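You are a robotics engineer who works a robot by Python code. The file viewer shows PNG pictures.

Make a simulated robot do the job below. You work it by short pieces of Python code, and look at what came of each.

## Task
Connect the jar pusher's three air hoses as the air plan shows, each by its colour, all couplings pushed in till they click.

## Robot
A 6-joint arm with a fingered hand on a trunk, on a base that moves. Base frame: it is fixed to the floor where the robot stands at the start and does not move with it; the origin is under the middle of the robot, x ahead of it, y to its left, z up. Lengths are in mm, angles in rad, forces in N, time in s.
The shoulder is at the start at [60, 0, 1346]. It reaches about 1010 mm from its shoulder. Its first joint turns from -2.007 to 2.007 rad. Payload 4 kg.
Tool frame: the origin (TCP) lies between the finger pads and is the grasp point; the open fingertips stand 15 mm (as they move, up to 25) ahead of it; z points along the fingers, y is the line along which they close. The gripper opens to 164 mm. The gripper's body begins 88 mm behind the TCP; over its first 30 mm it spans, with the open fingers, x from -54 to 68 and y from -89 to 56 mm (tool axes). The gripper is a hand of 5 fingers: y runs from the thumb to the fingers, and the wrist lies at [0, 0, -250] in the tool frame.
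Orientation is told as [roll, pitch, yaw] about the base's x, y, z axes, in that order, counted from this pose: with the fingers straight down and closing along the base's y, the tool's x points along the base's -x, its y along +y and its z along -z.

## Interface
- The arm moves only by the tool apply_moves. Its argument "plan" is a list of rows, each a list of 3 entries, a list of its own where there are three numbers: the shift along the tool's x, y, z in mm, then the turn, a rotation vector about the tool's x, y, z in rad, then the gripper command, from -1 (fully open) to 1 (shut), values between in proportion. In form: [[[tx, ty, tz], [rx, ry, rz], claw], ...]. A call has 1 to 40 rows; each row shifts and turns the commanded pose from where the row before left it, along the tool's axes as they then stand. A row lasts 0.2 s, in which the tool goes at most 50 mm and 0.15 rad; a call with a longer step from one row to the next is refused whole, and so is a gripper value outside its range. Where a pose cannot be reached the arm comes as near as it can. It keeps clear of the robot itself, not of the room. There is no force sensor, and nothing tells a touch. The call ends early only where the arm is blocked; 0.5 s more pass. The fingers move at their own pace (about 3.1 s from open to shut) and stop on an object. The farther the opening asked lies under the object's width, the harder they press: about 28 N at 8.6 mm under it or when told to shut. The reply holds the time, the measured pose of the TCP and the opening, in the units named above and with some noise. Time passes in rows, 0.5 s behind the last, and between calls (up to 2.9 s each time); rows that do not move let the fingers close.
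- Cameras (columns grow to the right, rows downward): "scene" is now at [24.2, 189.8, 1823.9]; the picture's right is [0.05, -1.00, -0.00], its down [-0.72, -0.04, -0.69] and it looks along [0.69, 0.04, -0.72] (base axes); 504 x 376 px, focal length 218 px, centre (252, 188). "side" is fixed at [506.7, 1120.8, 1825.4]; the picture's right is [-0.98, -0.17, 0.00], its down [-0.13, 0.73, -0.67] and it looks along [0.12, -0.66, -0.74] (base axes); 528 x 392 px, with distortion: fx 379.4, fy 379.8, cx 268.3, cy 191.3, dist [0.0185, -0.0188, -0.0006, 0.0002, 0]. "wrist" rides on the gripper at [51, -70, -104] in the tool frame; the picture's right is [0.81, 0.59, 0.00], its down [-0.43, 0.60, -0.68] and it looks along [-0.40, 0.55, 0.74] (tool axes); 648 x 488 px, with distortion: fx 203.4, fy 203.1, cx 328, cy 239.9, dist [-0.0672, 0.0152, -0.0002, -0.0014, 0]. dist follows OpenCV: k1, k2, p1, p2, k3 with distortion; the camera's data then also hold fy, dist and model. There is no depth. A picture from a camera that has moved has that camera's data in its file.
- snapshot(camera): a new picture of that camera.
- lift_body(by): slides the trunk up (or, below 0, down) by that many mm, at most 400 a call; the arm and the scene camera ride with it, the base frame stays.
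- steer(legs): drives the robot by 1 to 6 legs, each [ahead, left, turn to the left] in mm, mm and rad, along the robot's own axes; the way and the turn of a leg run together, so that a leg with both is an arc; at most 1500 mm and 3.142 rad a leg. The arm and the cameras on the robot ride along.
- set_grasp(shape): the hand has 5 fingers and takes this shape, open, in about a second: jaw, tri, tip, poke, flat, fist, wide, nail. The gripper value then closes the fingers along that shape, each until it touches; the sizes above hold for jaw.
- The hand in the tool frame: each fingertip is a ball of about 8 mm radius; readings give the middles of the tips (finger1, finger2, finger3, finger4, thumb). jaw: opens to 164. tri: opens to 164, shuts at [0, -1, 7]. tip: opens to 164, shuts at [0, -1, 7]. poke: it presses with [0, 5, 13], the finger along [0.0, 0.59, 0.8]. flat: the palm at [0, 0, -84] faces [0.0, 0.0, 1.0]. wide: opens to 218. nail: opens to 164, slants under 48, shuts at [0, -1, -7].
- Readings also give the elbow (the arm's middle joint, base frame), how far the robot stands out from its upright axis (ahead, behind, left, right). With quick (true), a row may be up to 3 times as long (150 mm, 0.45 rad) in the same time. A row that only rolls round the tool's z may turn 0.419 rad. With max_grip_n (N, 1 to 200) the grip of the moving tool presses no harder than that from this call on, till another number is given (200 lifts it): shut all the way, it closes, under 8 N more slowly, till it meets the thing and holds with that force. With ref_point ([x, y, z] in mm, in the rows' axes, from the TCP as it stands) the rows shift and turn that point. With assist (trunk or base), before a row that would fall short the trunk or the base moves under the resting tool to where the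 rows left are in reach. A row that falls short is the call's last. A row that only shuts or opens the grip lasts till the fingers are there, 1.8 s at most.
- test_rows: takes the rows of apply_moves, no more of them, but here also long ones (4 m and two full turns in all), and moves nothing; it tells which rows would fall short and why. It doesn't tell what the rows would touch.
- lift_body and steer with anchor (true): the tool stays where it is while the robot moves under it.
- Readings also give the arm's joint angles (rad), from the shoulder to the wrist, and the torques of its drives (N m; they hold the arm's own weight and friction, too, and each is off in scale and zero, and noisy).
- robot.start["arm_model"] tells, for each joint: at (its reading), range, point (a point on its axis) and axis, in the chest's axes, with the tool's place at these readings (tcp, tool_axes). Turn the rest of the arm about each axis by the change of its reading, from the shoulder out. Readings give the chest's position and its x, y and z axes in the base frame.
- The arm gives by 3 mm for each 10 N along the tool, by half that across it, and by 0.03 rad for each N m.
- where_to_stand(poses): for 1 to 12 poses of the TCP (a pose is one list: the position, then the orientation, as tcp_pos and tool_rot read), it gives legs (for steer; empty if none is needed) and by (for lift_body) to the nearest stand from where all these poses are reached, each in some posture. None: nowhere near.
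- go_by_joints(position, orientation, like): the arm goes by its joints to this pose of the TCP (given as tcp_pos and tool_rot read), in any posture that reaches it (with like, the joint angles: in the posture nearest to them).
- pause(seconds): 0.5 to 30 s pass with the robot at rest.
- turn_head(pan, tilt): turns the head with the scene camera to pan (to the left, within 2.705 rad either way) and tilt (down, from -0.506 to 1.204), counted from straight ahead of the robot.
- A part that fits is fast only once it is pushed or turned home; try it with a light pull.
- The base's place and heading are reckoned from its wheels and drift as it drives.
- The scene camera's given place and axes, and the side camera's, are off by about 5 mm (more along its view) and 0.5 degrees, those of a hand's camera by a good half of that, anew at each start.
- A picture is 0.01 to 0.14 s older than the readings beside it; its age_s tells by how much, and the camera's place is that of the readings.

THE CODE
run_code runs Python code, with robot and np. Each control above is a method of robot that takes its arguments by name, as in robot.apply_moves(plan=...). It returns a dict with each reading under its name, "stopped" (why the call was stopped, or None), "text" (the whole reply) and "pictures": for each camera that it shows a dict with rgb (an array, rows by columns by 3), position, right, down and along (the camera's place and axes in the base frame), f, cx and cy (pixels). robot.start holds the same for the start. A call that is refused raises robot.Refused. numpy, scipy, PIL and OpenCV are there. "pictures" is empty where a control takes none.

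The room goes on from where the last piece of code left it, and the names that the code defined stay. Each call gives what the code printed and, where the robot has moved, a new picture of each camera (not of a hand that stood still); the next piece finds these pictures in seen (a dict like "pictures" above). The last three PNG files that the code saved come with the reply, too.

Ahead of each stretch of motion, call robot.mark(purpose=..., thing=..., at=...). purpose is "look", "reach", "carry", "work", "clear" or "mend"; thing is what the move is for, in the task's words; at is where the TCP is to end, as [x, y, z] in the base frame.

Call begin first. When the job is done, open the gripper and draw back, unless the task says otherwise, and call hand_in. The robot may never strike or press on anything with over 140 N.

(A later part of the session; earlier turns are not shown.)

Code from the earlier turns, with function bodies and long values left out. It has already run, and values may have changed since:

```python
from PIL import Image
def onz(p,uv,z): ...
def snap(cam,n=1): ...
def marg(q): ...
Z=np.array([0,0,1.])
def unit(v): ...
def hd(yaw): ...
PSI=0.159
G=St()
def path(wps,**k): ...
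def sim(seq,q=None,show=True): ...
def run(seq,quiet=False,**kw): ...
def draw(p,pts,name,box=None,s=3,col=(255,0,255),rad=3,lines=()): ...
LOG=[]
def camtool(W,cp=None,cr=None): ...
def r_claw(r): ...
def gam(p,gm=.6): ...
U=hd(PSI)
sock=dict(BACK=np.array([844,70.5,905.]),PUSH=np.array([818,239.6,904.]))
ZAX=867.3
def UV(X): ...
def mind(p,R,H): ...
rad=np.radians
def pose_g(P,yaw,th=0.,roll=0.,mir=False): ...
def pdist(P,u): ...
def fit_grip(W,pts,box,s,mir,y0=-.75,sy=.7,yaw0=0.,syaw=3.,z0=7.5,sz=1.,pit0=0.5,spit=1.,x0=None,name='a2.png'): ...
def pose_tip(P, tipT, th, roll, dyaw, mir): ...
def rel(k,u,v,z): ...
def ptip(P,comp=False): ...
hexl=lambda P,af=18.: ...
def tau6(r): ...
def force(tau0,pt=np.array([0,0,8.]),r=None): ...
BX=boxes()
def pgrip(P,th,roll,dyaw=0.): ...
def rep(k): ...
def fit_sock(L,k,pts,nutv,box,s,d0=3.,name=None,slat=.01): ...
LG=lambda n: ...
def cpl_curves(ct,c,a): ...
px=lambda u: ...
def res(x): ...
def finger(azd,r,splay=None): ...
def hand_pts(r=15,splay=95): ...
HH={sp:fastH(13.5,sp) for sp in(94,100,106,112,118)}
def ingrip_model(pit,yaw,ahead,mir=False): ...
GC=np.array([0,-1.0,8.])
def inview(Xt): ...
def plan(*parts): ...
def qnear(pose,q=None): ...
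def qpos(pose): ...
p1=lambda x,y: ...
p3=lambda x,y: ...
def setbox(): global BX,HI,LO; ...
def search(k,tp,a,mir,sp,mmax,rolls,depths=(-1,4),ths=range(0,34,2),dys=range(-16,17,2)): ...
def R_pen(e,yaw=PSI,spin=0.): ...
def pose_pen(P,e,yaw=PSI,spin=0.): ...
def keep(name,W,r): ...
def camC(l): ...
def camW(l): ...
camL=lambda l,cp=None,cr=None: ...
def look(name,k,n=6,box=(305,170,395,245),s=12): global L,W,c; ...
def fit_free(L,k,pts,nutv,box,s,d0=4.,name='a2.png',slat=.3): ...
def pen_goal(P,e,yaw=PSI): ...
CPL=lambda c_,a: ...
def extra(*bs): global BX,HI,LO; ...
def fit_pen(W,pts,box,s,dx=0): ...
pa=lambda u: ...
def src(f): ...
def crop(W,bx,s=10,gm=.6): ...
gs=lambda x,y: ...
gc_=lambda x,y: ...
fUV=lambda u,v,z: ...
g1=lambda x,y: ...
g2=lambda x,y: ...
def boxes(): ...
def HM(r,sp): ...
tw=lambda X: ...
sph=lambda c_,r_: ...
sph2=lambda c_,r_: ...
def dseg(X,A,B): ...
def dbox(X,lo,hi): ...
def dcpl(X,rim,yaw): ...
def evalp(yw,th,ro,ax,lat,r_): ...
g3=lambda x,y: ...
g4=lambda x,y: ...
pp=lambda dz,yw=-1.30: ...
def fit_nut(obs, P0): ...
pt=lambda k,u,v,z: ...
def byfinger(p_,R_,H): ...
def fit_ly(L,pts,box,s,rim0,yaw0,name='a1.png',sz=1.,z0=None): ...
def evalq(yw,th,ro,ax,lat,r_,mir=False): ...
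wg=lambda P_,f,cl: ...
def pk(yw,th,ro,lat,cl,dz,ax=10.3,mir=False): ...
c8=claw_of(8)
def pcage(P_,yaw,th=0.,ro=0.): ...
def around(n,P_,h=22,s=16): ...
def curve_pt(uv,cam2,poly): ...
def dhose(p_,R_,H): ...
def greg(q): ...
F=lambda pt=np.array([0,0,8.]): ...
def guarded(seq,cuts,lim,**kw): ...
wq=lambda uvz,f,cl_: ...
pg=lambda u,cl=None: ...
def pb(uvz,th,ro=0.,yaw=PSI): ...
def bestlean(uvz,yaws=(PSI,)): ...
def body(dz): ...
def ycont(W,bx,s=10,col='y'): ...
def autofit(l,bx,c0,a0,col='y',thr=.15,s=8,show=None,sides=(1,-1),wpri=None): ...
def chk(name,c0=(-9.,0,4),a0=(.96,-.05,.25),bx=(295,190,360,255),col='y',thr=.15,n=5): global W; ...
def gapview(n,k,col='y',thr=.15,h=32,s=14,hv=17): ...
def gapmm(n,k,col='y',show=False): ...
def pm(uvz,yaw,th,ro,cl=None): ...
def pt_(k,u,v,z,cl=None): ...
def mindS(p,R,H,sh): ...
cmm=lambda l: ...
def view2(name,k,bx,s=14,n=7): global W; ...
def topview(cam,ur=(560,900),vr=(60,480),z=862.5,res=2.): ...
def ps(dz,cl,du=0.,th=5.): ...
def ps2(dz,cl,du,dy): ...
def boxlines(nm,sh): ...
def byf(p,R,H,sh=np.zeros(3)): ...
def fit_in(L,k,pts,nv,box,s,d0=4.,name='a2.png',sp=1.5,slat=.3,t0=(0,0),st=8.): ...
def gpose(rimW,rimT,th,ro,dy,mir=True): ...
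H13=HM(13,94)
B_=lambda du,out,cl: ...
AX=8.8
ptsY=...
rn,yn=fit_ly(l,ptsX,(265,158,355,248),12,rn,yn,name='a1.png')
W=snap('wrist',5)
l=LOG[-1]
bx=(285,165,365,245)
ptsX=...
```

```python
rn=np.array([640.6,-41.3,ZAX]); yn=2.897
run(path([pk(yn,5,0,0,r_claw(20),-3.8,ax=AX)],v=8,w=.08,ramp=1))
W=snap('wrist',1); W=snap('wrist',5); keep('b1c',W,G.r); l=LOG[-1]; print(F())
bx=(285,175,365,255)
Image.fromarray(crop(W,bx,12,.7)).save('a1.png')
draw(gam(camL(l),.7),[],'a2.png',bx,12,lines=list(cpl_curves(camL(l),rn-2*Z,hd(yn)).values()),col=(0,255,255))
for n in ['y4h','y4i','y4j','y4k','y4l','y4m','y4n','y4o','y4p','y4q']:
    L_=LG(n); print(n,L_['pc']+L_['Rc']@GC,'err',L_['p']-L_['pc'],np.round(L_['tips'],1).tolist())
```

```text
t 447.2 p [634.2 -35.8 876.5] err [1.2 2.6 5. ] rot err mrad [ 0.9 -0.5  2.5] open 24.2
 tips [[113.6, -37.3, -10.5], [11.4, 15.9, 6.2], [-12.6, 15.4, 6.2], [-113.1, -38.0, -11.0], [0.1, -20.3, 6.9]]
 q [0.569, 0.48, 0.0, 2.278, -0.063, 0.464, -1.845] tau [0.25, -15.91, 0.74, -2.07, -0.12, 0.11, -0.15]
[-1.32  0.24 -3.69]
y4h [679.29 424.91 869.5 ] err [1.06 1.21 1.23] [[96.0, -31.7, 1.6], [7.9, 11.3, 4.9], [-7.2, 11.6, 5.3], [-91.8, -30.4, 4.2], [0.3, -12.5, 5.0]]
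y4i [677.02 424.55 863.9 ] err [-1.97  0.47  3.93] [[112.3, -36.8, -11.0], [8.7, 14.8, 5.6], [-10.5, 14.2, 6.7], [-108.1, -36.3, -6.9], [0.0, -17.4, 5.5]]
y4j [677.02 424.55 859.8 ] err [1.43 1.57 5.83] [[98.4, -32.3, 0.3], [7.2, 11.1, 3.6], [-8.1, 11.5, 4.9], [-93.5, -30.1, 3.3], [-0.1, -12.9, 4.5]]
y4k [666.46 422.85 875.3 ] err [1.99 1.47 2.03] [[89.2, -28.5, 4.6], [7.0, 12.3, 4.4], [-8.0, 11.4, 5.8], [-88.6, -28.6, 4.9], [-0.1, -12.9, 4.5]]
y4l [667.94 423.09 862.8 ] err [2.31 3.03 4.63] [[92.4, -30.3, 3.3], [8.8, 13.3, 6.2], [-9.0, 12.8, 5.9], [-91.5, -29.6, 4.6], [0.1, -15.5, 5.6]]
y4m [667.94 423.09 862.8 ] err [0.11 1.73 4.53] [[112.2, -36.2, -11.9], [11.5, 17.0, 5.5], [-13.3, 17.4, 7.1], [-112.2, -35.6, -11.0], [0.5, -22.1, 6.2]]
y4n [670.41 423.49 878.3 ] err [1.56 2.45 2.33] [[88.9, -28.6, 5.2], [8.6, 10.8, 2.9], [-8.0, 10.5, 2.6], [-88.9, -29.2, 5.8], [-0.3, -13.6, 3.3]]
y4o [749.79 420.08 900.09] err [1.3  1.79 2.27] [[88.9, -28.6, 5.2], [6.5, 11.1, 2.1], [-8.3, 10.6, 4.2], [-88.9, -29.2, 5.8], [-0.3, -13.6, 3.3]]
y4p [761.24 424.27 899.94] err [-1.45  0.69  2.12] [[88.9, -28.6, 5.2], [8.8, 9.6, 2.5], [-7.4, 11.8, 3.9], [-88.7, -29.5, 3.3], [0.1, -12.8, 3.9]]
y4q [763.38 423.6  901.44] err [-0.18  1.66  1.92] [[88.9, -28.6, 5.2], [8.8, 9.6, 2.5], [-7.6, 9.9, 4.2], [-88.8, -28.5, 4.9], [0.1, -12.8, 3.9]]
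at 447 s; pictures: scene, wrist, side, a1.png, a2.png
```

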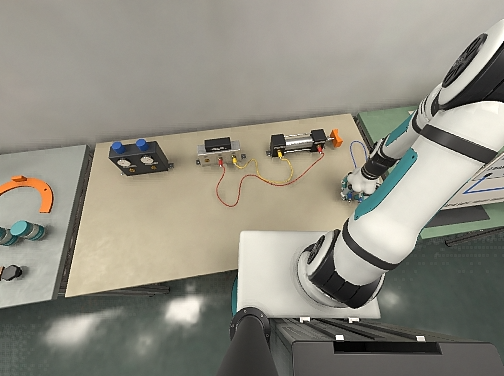

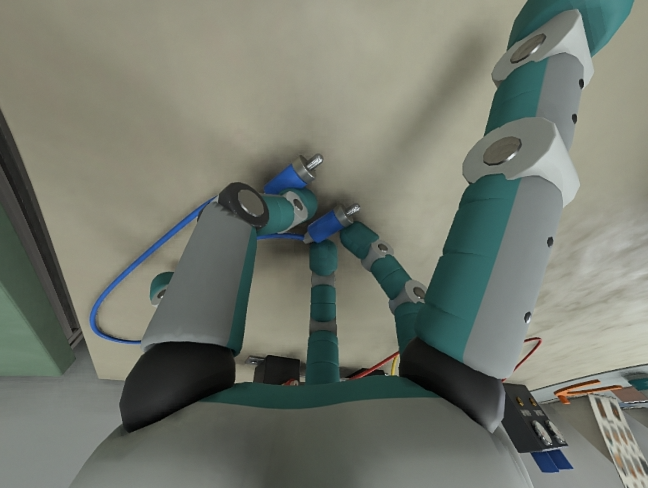

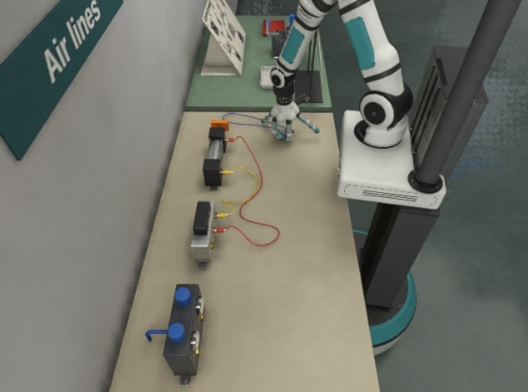

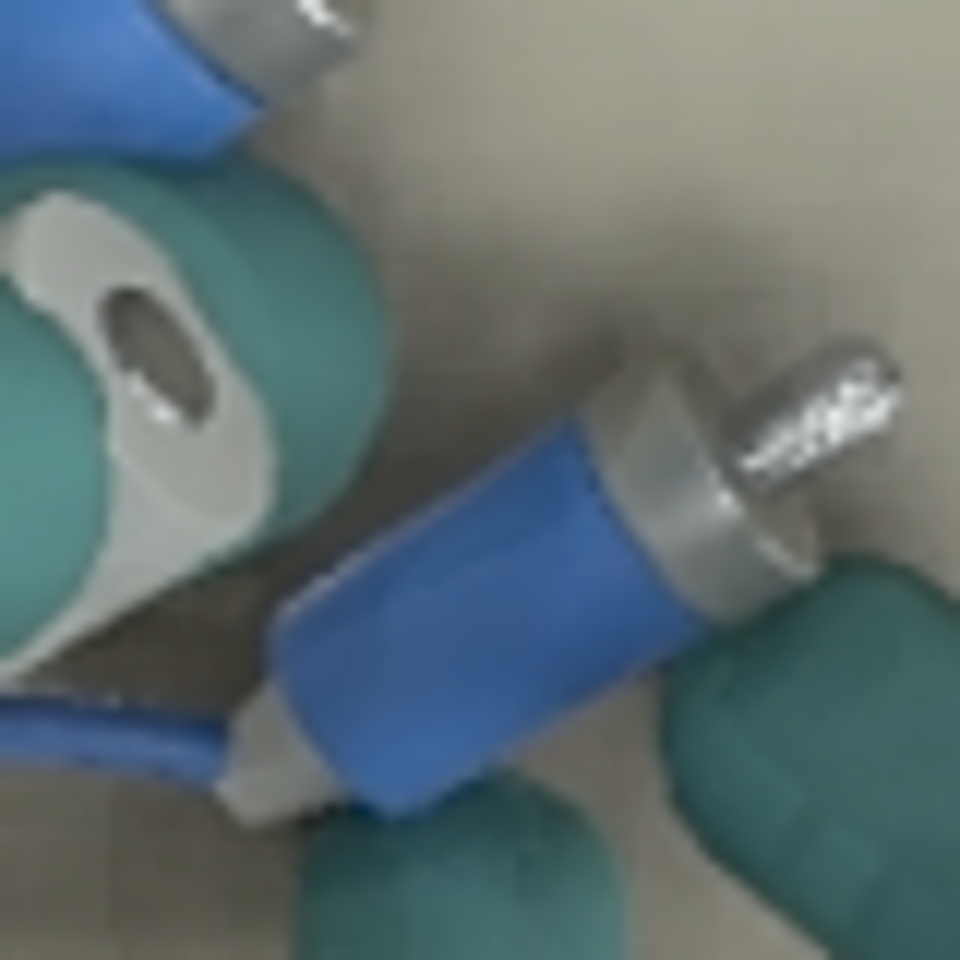

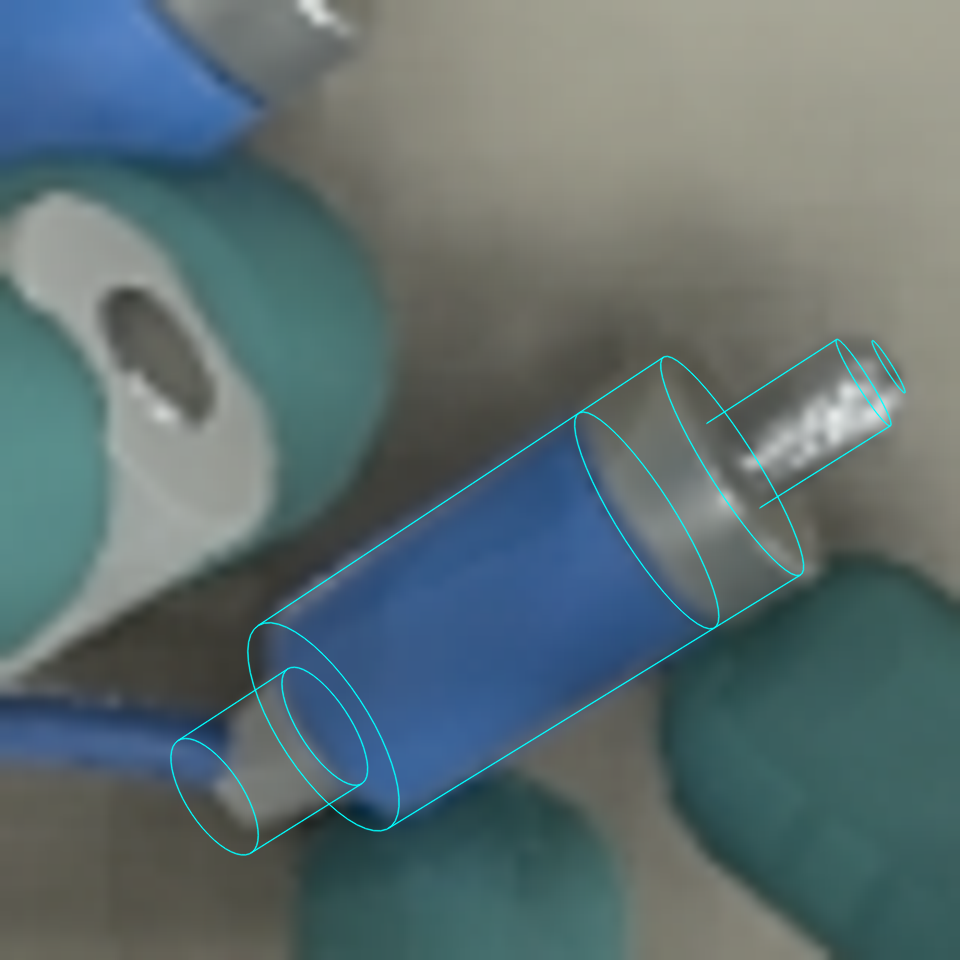

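```python
sq=[pk(yn,5,0,0,c,dz,ax=AX) for c,dz in [(r_claw(17.5),-5),(r_claw(15),-6.2),(c8,-7),(c8,-7),(c8,-7)]]
run(sq,max_grip_n=10); print(F())
c_,a_,wd,f,im1=chk('b1d',c0=(-8.,0,9),a0=(1,0,.09),col='b',thr=.1,bx=(295,190,365,255))
Image.fromarray(im1).save('a1.png')
```

```text
t 448.6 p [634.  -35.8 873.4] err [1.  2.6 5.1] rot err mrad [-3.2 -4.6  4.8] open 20.3
 tips [[98.7, -31.2, -0.6], [8.0, 12.1, 4.4], [-7.7, 12.0, 4.3], [-101.3, -33.1, -1.4], [0.3, -13.0, 3.8]]
 q [0.571, 0.487, 0.0, 2.278, -0.061, 0.456, -1.847] tau [0.7, -15.42, 0.8, -2.36, -0.18, 0.08, -0.17]
[-1.68 -0.49 -4.39]
b1d rim [-7.08 -1.4   5.49] pitch 0.5 yaw -4.7 world [17.83  4.15] F [-1.68 -0.49 -4.39] open 20.3
at 451 s; pictures: scene, wrist, side, a1.png
```

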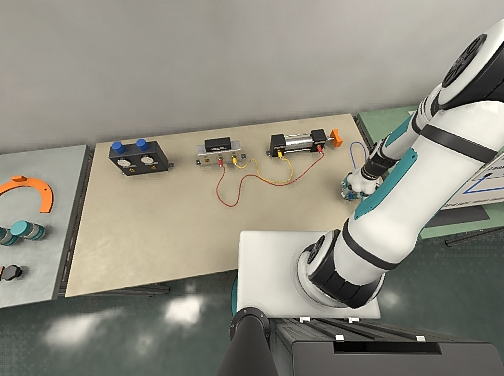

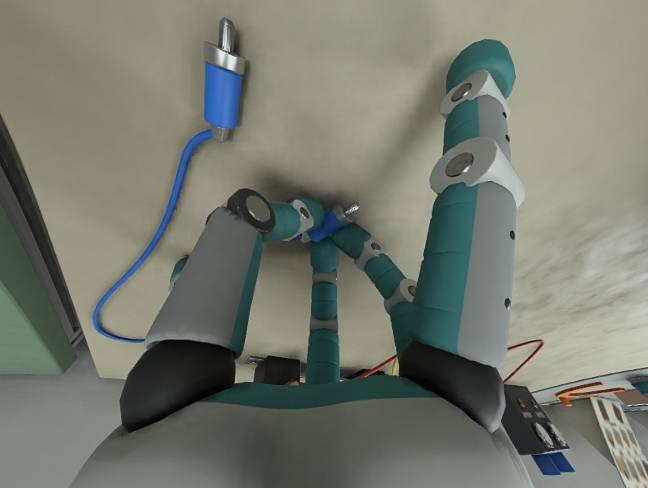

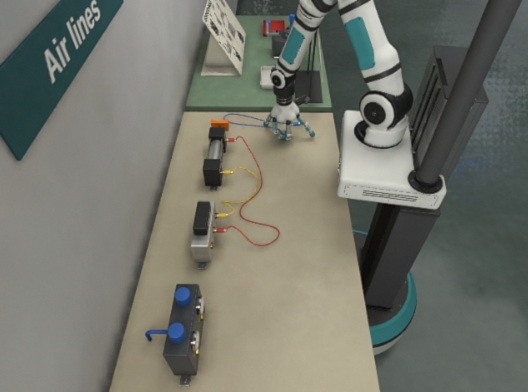

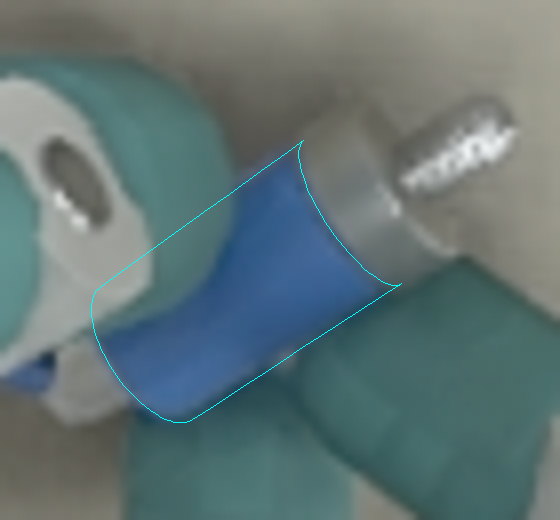

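```python
W=snap('wrist',3); keep('b1e',W,G.r); l=LOG[-1]; cam=camL(l)
for p in [(222,127),(225,66),(227,20),(190,148),(165,225),(97,315),(140,341)]: print(p,onz(cam,p,865),UV(onz(cam,p,865)))
print('edge',[UV(onz(cam,p,858.5)) for p in [(2,118),(50,255),(97,377)]])
Image.fromarray(gam(W,.7)['rgb']).resize((1296,976),Image.BICUBIC).save('a3.png')
Sd=snap('side',4); Image.fromarray(crop(Sd,(190,80,350,180),8,.7)).save('a1.png')
Sc=snap('scene',4); Image.fromarray(crop(Sc,(310,110,430,230),8,.7)).save('a2.png')
```

```text
(222, 127) [ 613.51 -112.87  865.  ] [ 587.9  -208.58  865.  ]
(225, 66) [ 591.99 -121.06  865.  ] [ 565.36 -213.27  865.  ]
(227, 20) [ 579.3  -125.92  865.  ] [ 552.05 -216.05  865.  ]
(190, 148) [ 631.35 -121.05  865.  ] [ 604.22 -219.49  865.  ]
(165, 225) [ 685.38 -118.56  865.  ] [ 657.96 -225.58  865.  ]
(97, 315) [ 825.7  -142.21  865.  ] [ 792.77 -271.15  865.  ]
(140, 341) [ 861.98 -103.03  865.  ] [ 834.79 -238.2   865.  ]
edge [array([ 633.29, -292.74,  858.5 ]), array([ 728.77, -295.63,  858.5 ]), array([1002.68, -293.98,  858.5 ])]
at 455 s; pictures: a3.png, a1.png, a2.png
```

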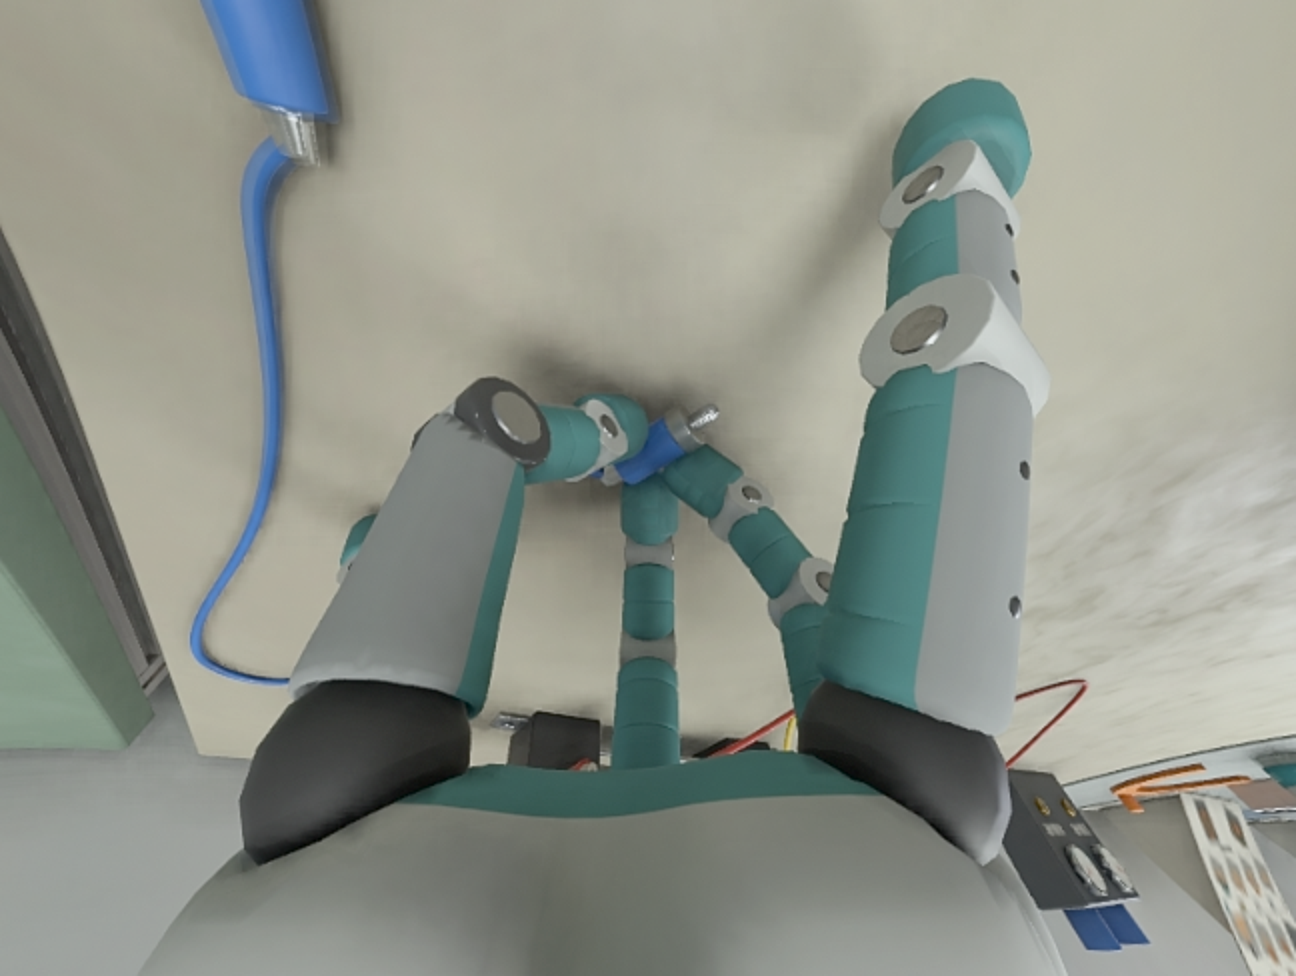

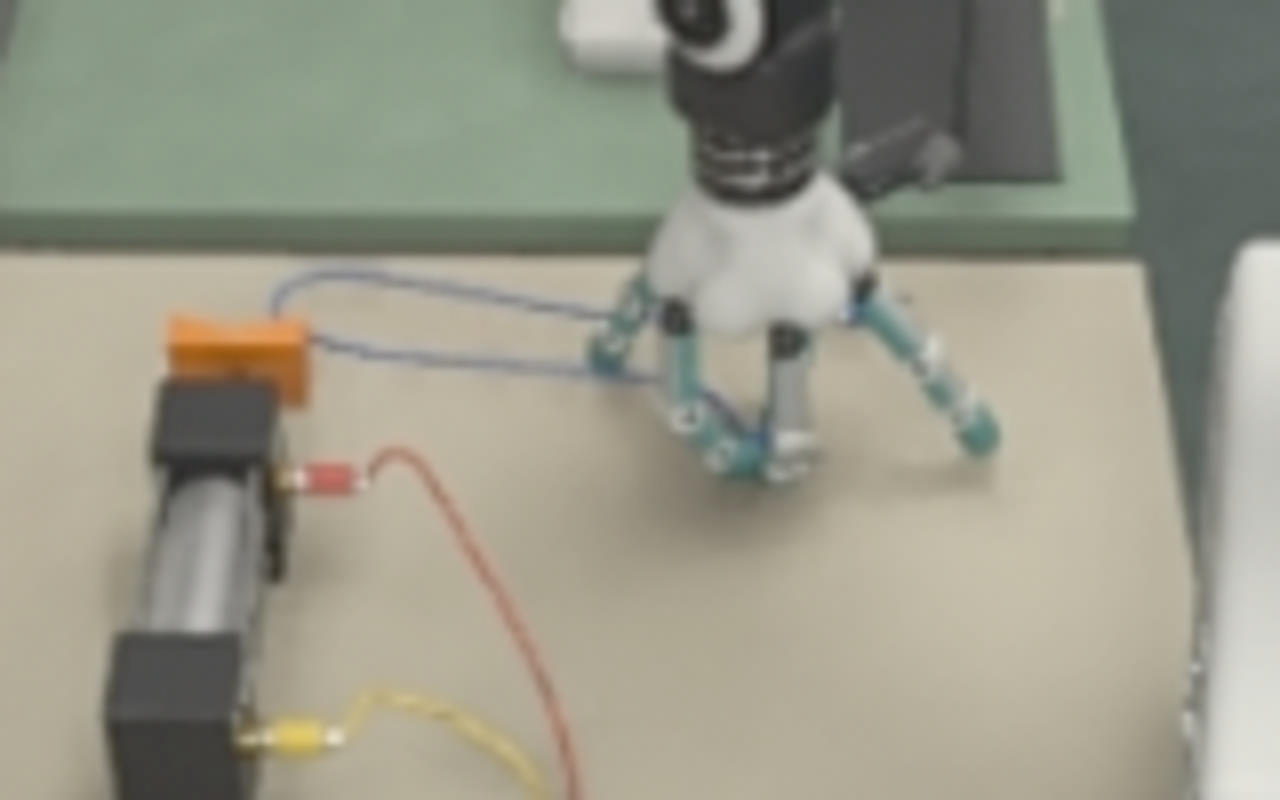

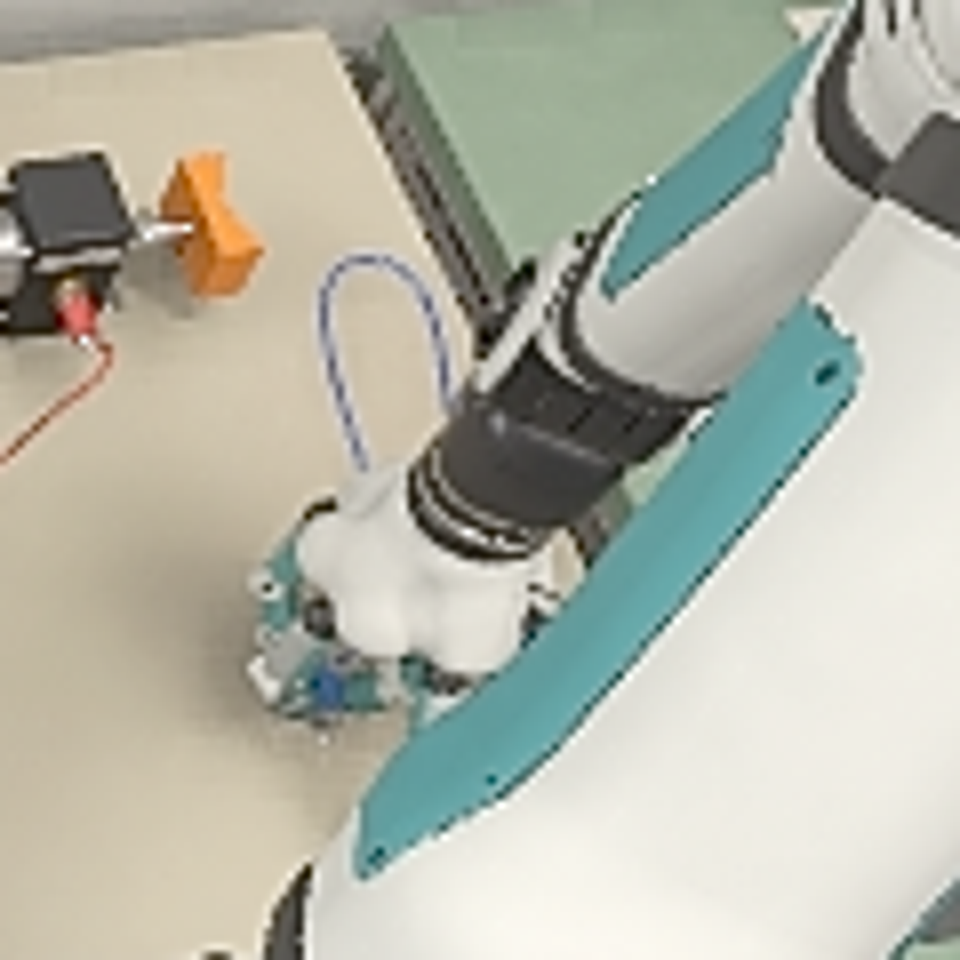

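```python
robot.mark(purpose='carry',thing='blue hose coupling',at=[float(x) for x in rel('P',-30,0,6)])
run([pk(yn,5,0,0,c8,dz,ax=AX) for dz in (-3,3,10,16)],quiet=True)
W=snap('wrist',1); W=snap('wrist',2); keep('b1f',W,G.r); l=LOG[-1]
c_,a_,im=autofit(l,(295,190,365,255),np.array([-7.,0,7]),unit(np.array([1,0,.1])),'b',.1); print(c_,a_,G.r['opening'],G.tips)
Image.fromarray(im).save('a1.png')
pn=lambda uvz,yaw,th,ro,cl=None:(*pose_g(fUV(*uvz),yaw,rad(th),rad(ro),False),c8 if cl is None else cl)
seq=path([pn((622,-85,905),2.6,5,0),pn((622,60,930),1.85,5,0),pn((628,250,940),1.15,5,-3),pn((655,425,935),.55,6,-10),pn((712,478,922),.25,6,-20),pn((758,442,908),PSI,6,-28)],v=36,w=.14,ramp=3)
Q=sim(seq); print([ (round(mind(p,R,H13)[0]),mind(p,R,H13)[1]) for p,R,c in seq[::2]], mind(*seq[-1][:2],H13))
```

```text
[-8.16 -0.57  7.07] [ 1.   -0.07  0.01] 19.6 [[ 95.6 -30.9   1.5]
 [  8.   12.1   4.4]
 [ -7.1  12.4   5.6]
 [-89.8 -29.1   5.6]
 [  0.3 -13.    3.8]]
rows 26 end q [-1.03  0.82  1.58 -0.44  1.11  2.68] min margins [ 0.84  0.35 -0.1   2.42  0.31  0.32] max step [0.14 0.12 0.18 0.13 0.13 0.35]
[(12, 'f4/table'), (25, 'f4/table'), (39, 'f4/table'), (48, 'f4/table'), (55, 'f4/table'), (60, 'f4/table'), (64, 'f4/table'), (65, 'f4/table'), (63, 'f4/table'), (58, 'f4/table'), (51, 'f4/table'), (35, 'f4/table'), (22, 'f4/table')] (np.float64(20.115838112630968), 'f4/table')
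at 457 s; pictures: scene, wrist, side, a1.png
```

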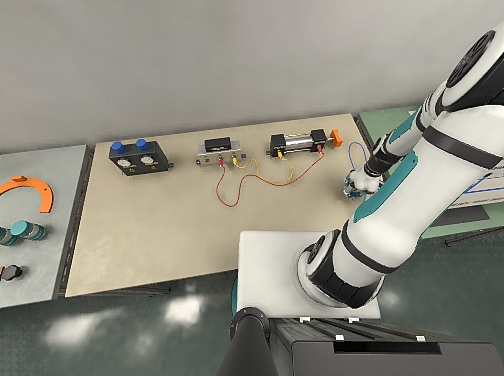

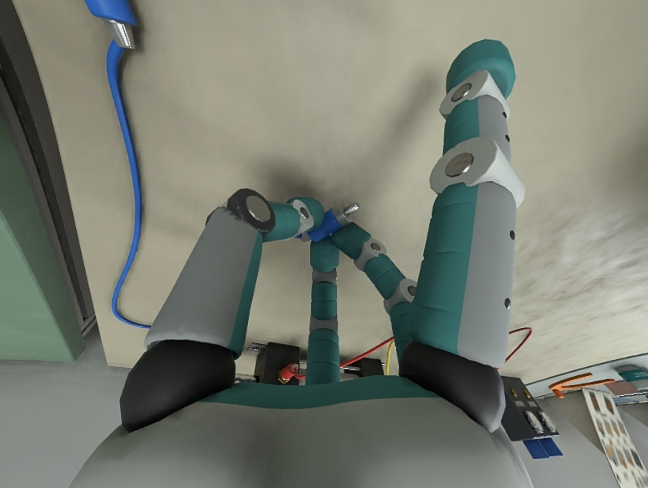

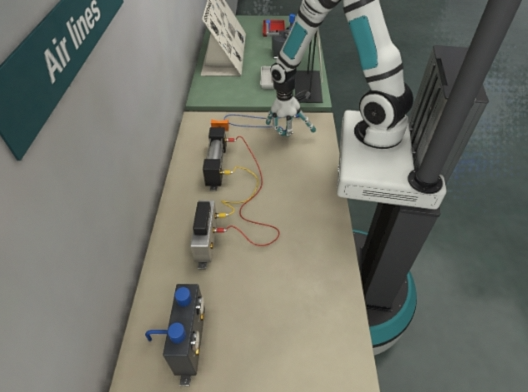

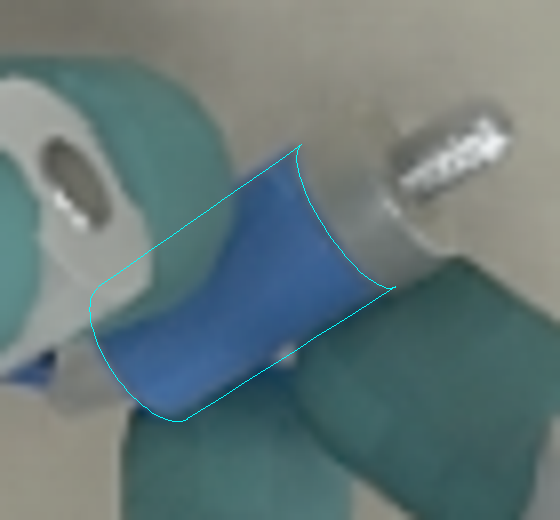

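```python
print('Y',UV(onz(camL(l),(118,22),865)))
for du in (25,35,45,55):
    seq=path([pn((630+du*.3,-85,903),2.6,4,0),pn((622+du,60,922),1.85,3,2),pn((628+du,250,930),1.15,3,0),pn((655+du*.4,425,930),.55,6,-10),pn((712,478,922),.25,6,-20),pn((758,442,908),PSI,6,-28)],v=36,w=.14,ramp=3)
    Q=sim(seq,show=False); mg=np.min([marg(q) for q in Q],0)
    if mg[2]>.02: break
print(du,mg,len(seq),min(mind(p,R,H13)[0] for p,R,c in seq[2:]))
if mg.min()>.02:
    run(seq); print(F())
    W=snap('wrist',1); W=snap('wrist',5); keep('b1g',W,G.r); l=LOG[-1]
    Image.fromarray(gam(W,.7)['rgb']).resize((1296,976),Image.BICUBIC).save('a3.png')
    Image.fromarray(crop(W,(295,180,375,260),12,.6)).save('a1.png')
```

```text
Y [ 576.13 -261.43  865.  ]
25 [0.84 0.47 0.02 2.42 0.31 0.32] 25 20.115838112630854
t 462.4 p [679.5 562.  917.6] err [2.3 2.9 2.1] rot err mrad [-1.4 -2.9  2.1] open 19.2
 tips [[95.6, -30.9, 1.5], [7.8, 10.7, 4.0], [-5.9, 10.6, 5.5], [-88.7, -29.6, 4.9], [0.3, -13.0, 3.8]]
 q [-1.028, 0.808, 0.0, 1.581, -0.442, 1.108, 2.683] tau [0.63, -24.71, 1.04, -6.49, -0.3, 0.44, -0.22]
[-0.23 -0.03  0.36]
at 465 s; pictures: scene, wrist, side, a3.png, a1.png
```

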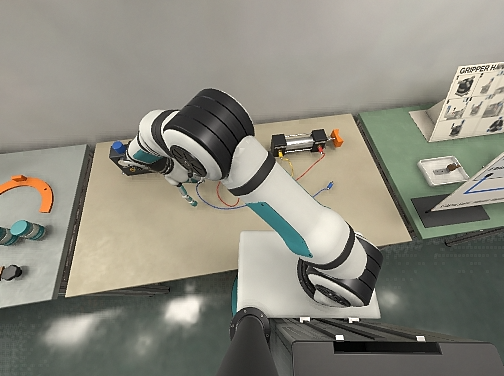

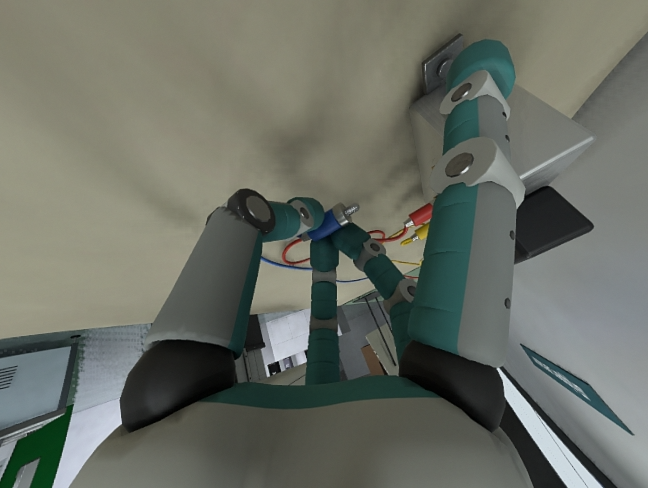

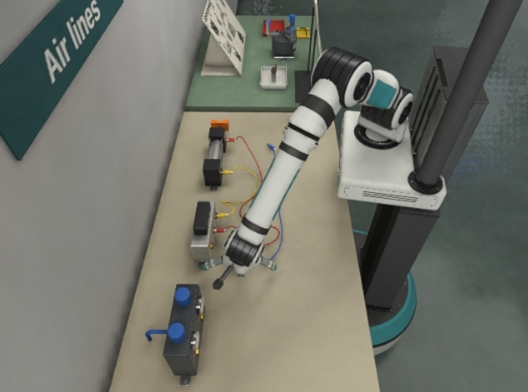

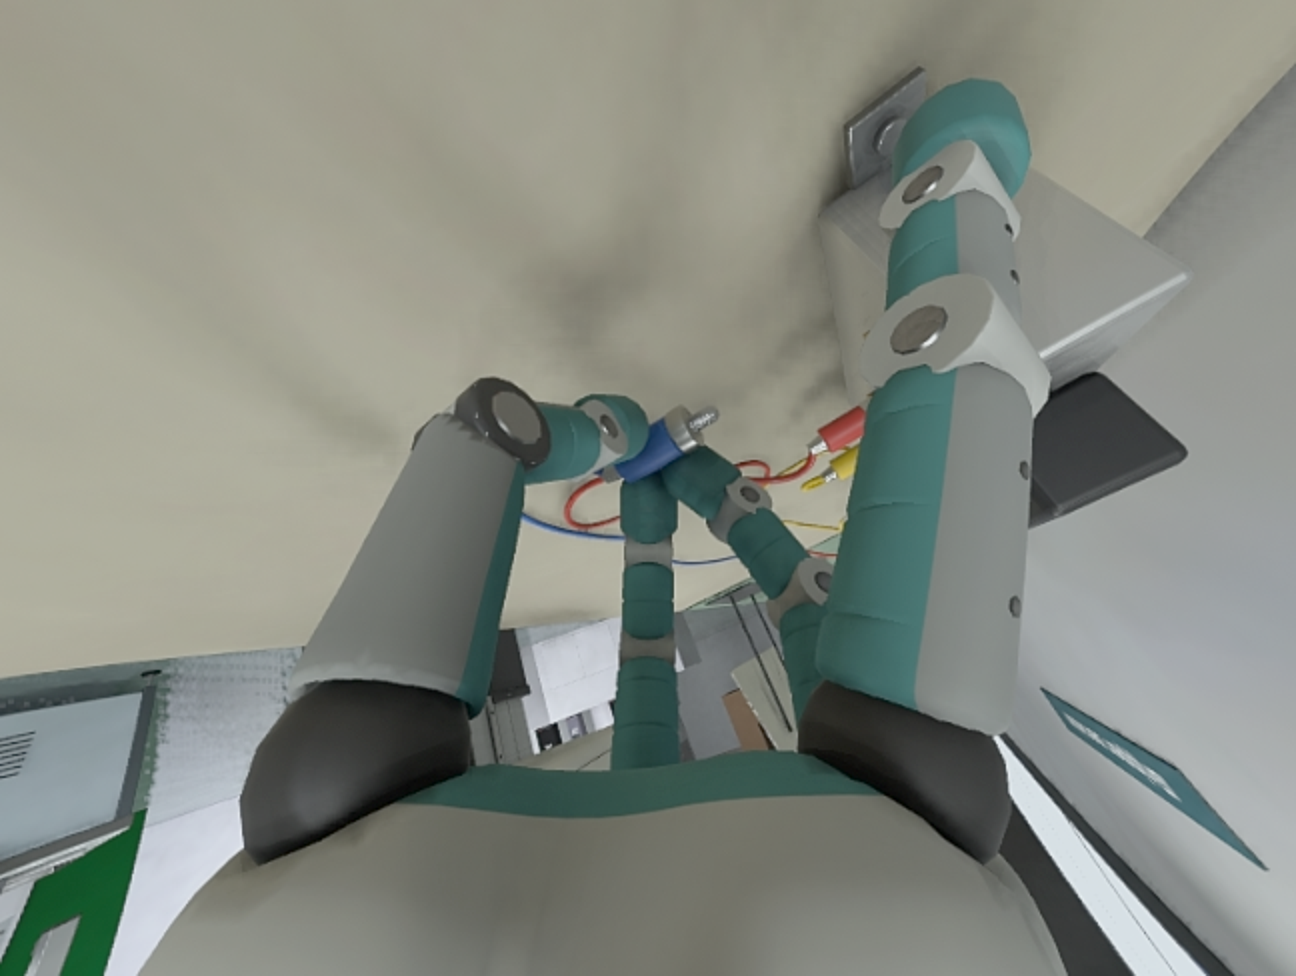

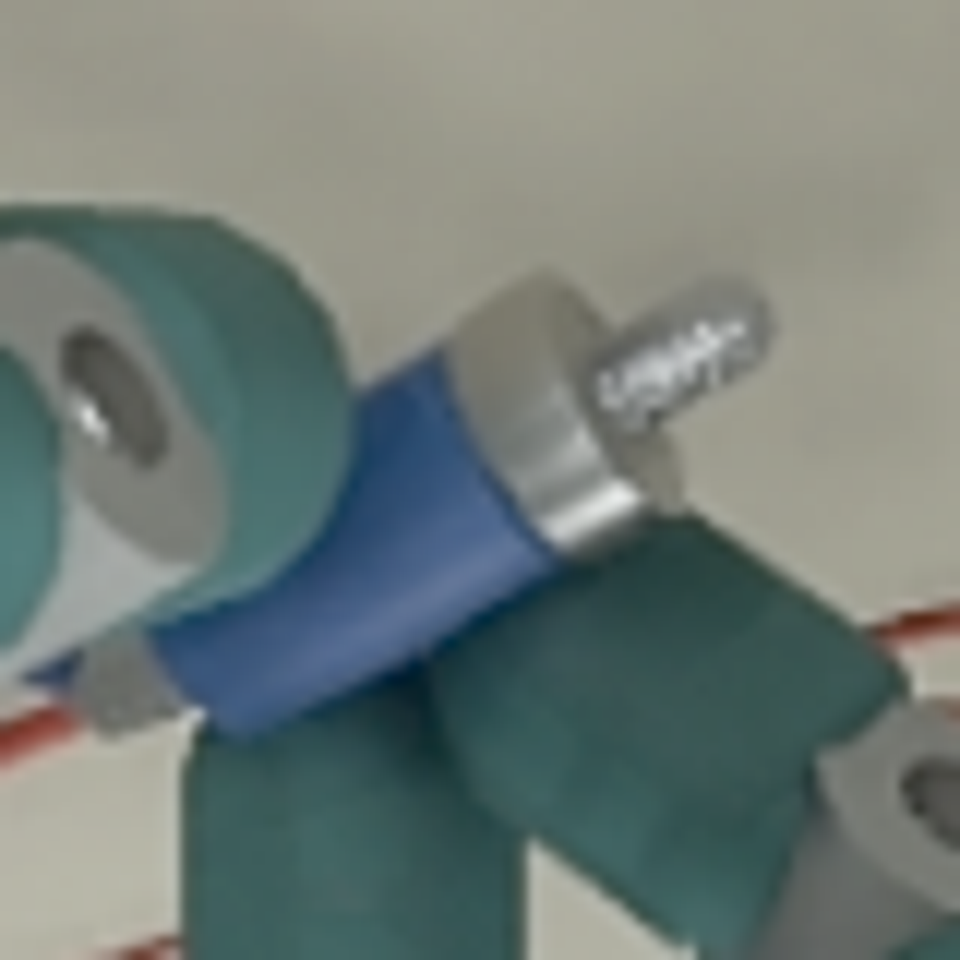

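```python
bx=(295,180,375,260)
pts={'s':[(365,398),(430,355),(480,308),(535,272),(270,735),(350,688),(440,635),(530,578),(600,543)],'front':[(447,380),(478,455),(530,530)],'rim':[(150,640),(185,695),(235,738)],'collar':[(545,340),(580,420),(630,490),(600,300)],'n':[(640,318),(700,282),(690,405),(740,375)],'tip':[(765,295),(772,320)]}
tipT,aT=fit_grip(W,pts,bx,12,False,y0=-.75,sy=.8,yaw0=-1,syaw=3,z0=7.5,sz=2,pit0=2,spit=4)
MIR=False
for n in ('r2f','r2g','r2h','r2i'):
    L_=LG(n); print(n,UV(L_['pc']),UV(L_['p'])-UV(L_['pc']))
print(UV(sock['P']),UV(sock['A']),UV(sock['B']), UV(G.p)-UV(G.pc))
for b in BX: print(b)
print(HH.keys())
```

```text
rim [-8.32 -1.08  8.19] pitch -1.5 yaw -2.1 tip [28.34 -2.4   7.22] rms px 0.39
r2f [811.72 406.   908.2 ] [0.69 0.5  1.8 ]
r2g [817.91 406.97 910.19] [ 0.83 -0.78  0.81]
r2h [821.71 406.97 909.89] [-0.54 -0.76  1.61]
r2i [817.51 407.57 910.49] [ 3.33 -1.51  2.71]
[842.78 406.24 902.58] [842.78 351.74 902.58] [843.24 295.05 900.49] [2.75 2.47 2.11]
('BACKcap', (np.float64(847.332607758006), np.float64(-90.97808254742735), 860.6), (np.float64(899.332607758006), np.float64(-40.97808254742735), np.float64(944.2347801203979)))
('PUSHcap', (np.float64(849.4636354482853), np.float64(82.07132251915806), 860.6), (np.float64(901.4636354482853), np.float64(132.07132251915806), np.float64(941.6352629345741)))
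('rod', (np.float64(849.332607758006), np.float64(-65.97808254742735), np.float64(932.2347801203979)), (np.float64(853.332607758006), np.float64(107.07132251915806), np.float64(937.2347801203979)))
('rod2', (np.float64(892.332607758006), np.float64(-65.97808254742735), np.float64(932.2347801203979)), (np.float64(896.332607758006), np.float64(107.07132251915806), np.float64(937.2347801203979)))
('tube', (np.float64(850.332607758006), np.float64(-65.97808254742735), np.float64(895.2347801203979)), (np.float64(896.332607758006), np.float64(107.07132251915806), np.float64(915.2347801203979)))
('tube', (np.float64(856.332607758006), np.float64(-65.97808254742735), np.float64(887.2347801203979)), (np.float64(890.332607758006), np.float64(107.07132251915806), np.float64(923.2347801203979)))
('tube', (np.float64(864.332607758006), np.float64(-65.97808254742735), np.float64(882.2347801203979)), (np.float64(882.332607758006), np.float64(107.07132251915806), np.float64(928.2347801203979)))
('prod', (np.float64(868.332607758006), np.float64(-139.97808254742733), np.float64(900.2347801203979)), (np.float64(878.332607758006), np.float64(-65.97808254742735), np.float64(910.2347801203979)))
('valve', (np.float64(848.2805374081386), np.float64(268.7430450200774), 860.6), (np.float64(897.2805374081386), np.float64(434.7430450200774), np.float64(942.0807122428562)))
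('sol', (np.float64(855.2805374081386), np.float64(303.7430450200774), np.float64(941.5807122428562)), (np.float64(890.7805374081386), np.float64(399.7430450200774), np.float64(977.0807122428562)))
('reg', (np.float64(850.1238581143737), np.float64(579.411512002501), 860.6), (np.float64(902.1238581143737), np.float64(745.411512002501), 991.6))
('knob', (np.float64(859.1238581143737), np.float64(687.411512002501), 991.6), (np.float64(893.1238581143737), np.float64(721.411512002501), 1020.6))
('gauge', (np.float64(840.1238581143737), np.float64(681.411512002501), np.float64(956.5)), (np.float64(850.1238581143737), np.float64(727.411512002501), np.float64(972.5)))
('gauge', (np.float64(840.1238581143737), np.float64(684.411512002501), np.float64(950.5)), (np.float64(850.1238581143737), np.float64(724.411512002501), np.float64(978.5)))
('gauge', (np.float64(840.1238581143737), np.float64(690.411512002501), np.float64(944.5)), (np.float64(850.1238581143737), np.float64(718.411512002501), np.float64(984.5)))
('gauge', (np.float64(840.1238581143737), np.float64(696.411512002501), np.float64(941.5)), (np.float64(850.1238581143737), np.float64(712.411512002501), np.float64(987.5)))
('knob', (np.float64(859.1238581143737), np.float64(603.411512002501), 991.6), (np.float64(893.1238581143737), np.float64(637.411512002501), 1020.6))
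('gauge', (np.float64(840.1238581143737), np.float64(597.411512002501), np.float64(956.5)), (np.float64(850.1238581143737), np.float64(643.411512002501), np.float64(972.5)))
('gauge', (np.float64(840.1238581143737), np.float64(600.411512002501), np.float64(950.5)), (np.float64(850.1238581143737), np.float64(640.411512002501), np.float64(978.5)))
('gauge', (np.float64(840.1238581143737), np.float64(606.411512002501), np.float64(944.5)), (np.float64(850.1238581143737), np.float64(634.411512002501), np.float64(984.5)))
('gauge', (np.float64(840.1238581143737), np.float64(612.411512002501), np.float64(941.5)), (np.float64(850.1238581143737), np.float64(628.411512002501), np.float64(987.5)))
('table', (300, -2000, 760.6), (1200, 2000, 860.6))
('wall', (np.float64(1050.2185167300113), -2000, 0), (1500, 2000, 3000))
('paddle', (848, -164.5, 887), (912, -140, 923))
('cplBACK', (np.float64(806.332607758006), np.float64(-71.97808254742735), np.float64(899.2347801203979)), (np.float64(842.332607758006), np.float64(-59.97808254742735), np.float64(911.2347801203979)))
('cplA', (np.float64(806.7805374081386), np.float64(345.7430450200774), np.float64(896.5807122428562)), (np.float64(842.7805374081386), np.float64(357.7430450200774), np.float64(908.5807122428562)))
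('cplPUSH', (np.float64(808.4636354482853), np.float64(101.07132251915806), np.float64(896.6352629345741)), (np.float64(844.4636354482853), np.float64(113.07132251915806), np.float64(908.6352629345741)))
('cplB', (np.float64(807.2418373067493), np.float64(289.05128925699415), np.float64(894.4917590424132)), (np.float64(843.2418373067493), np.float64(301.05128925699415), np.float64(906.4917590424132)))
dict_keys([94, 100, 106, 112, 118])
at 465 s; pictures: a2.png
```

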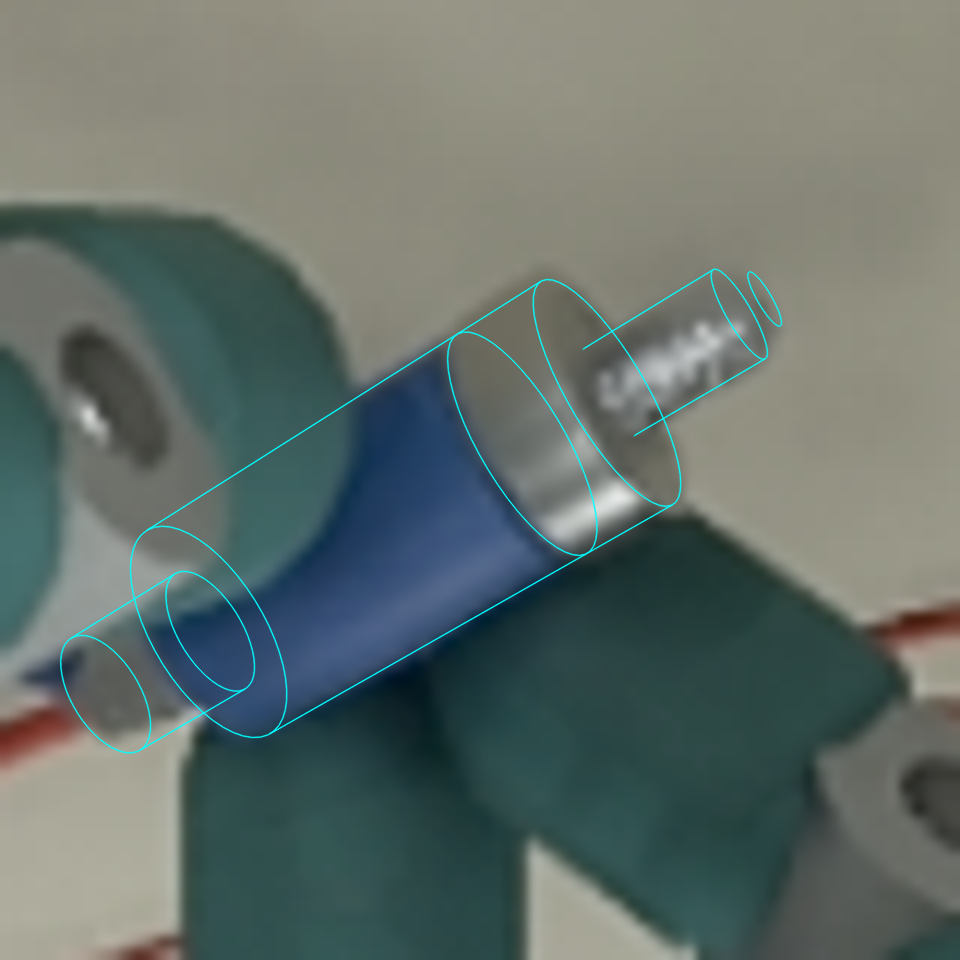

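```python
ct=camtool(W)
for pit0 in (-3,0,3,6):
    t_,a_=fit_grip(W,pts,bx,12,False,y0=-.75,sy=.8,yaw0=-1,syaw=3,z0=7.5,sz=2,pit0=pit0,spit=.3,name=None)
for pit in (-1.5,3):
    t_,a_=fit_grip(W,pts,bx,12,False,y0=-.75,sy=.8,yaw0=-1,syaw=3,z0=7.5,sz=2,pit0=pit,spit=.3,name=None)
    for mm in (2,4,6,8):
        print(pit,mm,search('P',t_,a_,False,100,mm,range(-40,-10,4),ths=range(-6,16,2),dys=range(-12,13,2)))
# red at the same port, for reference
L_=LG('r2h'); print(byf(L_['pc'],L_['Rc'],HH[100]))
print(UV(onz(seen['side'],(271,146),866)))
```

```text
rim [-8.01 -1.2   8.12] pitch -2.9 yaw -2.7 tip [28.6  -2.93  6.26] rms px 0.40
rim [-8.59 -1.08  8.14] pitch -0.1 yaw -1.3 tip [28.1  -1.92  8.07] rms px 0.43
rim [-9.05 -1.13  7.95] pitch 2.7 yaw 0.3 tip [27.61 -0.97  9.71] rms px 0.59
rim [-9.42 -1.26  7.7 ] pitch 5.6 yaw 1.9 tip [27.08 -0.04 11.29] rms px 0.80
rim [-8.32 -1.08  8.19] pitch -1.5 yaw -2.1 tip [28.34 -2.41  7.21] rms px 0.39
-1.5 2 (-0.4, 'f1/valve', 'th', 0, 'ro', -40, 'dy', -2, 'mis', 1.5)
-1.5 4 (-0.3, 'f1/valve', 'th', 0, 'ro', -40, 'dy', 0, 'mis', 2.6)
-1.5 6 (0.2, 'f1/valve', 'th', 4, 'ro', -36, 'dy', 0, 'mis', 5.9)
-1.5 8 (0.5, 'f2/sol', 'th', 4, 'ro', -28, 'dy', 2, 'mis', 6.9)
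rim [-9.05 -1.13  7.95] pitch 2.7 yaw 0.3 tip [27.61 -0.97  9.71] rms px 0.59
3 2 (2.3, 'f1/valve', 'th', 4, 'ro', -36, 'dy', 0, 'mis', 1.3)
3 4 (2.7, 'f1/valve', 'th', 6, 'ro', -36, 'dy', 0, 'mis', 3.3)
3 6 (3.5, 'f2/valve', 'th', 8, 'ro', -36, 'dy', 2, 'mis', 5.5)
3 8 (4.1, 'f1/valve', 'th', 10, 'ro', -32, 'dy', 2, 'mis', 7.5)
{'f1': np.float64(5.681858040180996), 'f2': np.float64(0.5396807006118252), 'f3': np.float64(25.520368133441366), 'f4': np.float64(13.742438961487778), 'th': np.float64(17.20605539293865)}
[683.1  -84.41 866.  ]
at 465 s; pictures: none, as the robot has not moved
```

```python
tipT,aT=fit_grip(W,pts,bx,12,False,y0=-.75,sy=.8,yaw0=-1,syaw=3,z0=7.5,sz=2,pit0=-1,spit=1,name=None)
res=[]
for th in range(0,12,1):
    for ro in range(-44,-19,2):
        for dy in range(-4,9,1):
            p,R=pose_tip(sock['P']+3.5*U,tipT,rad(th),rad(ro),rad(dy),False); mis=np.degrees(np.arccos((R@aT)@U))
            if mis>11: continue
            b=byf(p,R,HH[100]); res.append((min(b.values()),mis,th,ro,dy,b['f1'],b['f2'],b['f4']))
res=np.array(res)
for mm in (3,4,5,6,7,8,9,10):
    r_=res[res[:,1]<=mm]; print(mm,np.round(r_[r_[:,0].argmax()],1))
L_=LG('r2h'); ct=camtool(L_['W'])
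Image.fromarray(np.hstack([gam(LG('r2f')['W'],.6)['rgb'],gam(LG('r2h')['W'],.6)['rgb']])).save('a1.png')
Image.fromarray(np.hstack([crop(LG(n)['W'],(310,170,390,250),6,.6) for n in ('r2f','r2h','r2j')])).save('a2.png')
```

```text
rim [-8.36 -1.07  8.19] pitch -1.3 yaw -2.0 tip [28.31 -2.34  7.33] rms px 0.40
3 [  3.4   2.6   1.  -44.   -3.    3.4   3.4  12. ]
4 [  3.5   3.5   2.  -44.   -3.    3.5   3.9  10.5]
5 [  3.6   4.3   3.  -44.   -2.    3.6   3.8  10.4]
6 [  3.7   5.4   4.  -42.   -1.    3.7   3.8  11.1]
7 [  3.8   6.6   5.  -44.    0.    3.9   3.8  10.3]
8 [  4.    7.6   6.  -42.    0.    4.    4.3   9.3]
9 [  4.2   8.9   7.  -42.    1.    4.2   4.3   9.1]
10 [  4.4   9.8   8.  -40.    1.    4.4   4.7   7.9]
at 465 s; pictures: a1.png, a2.png
```

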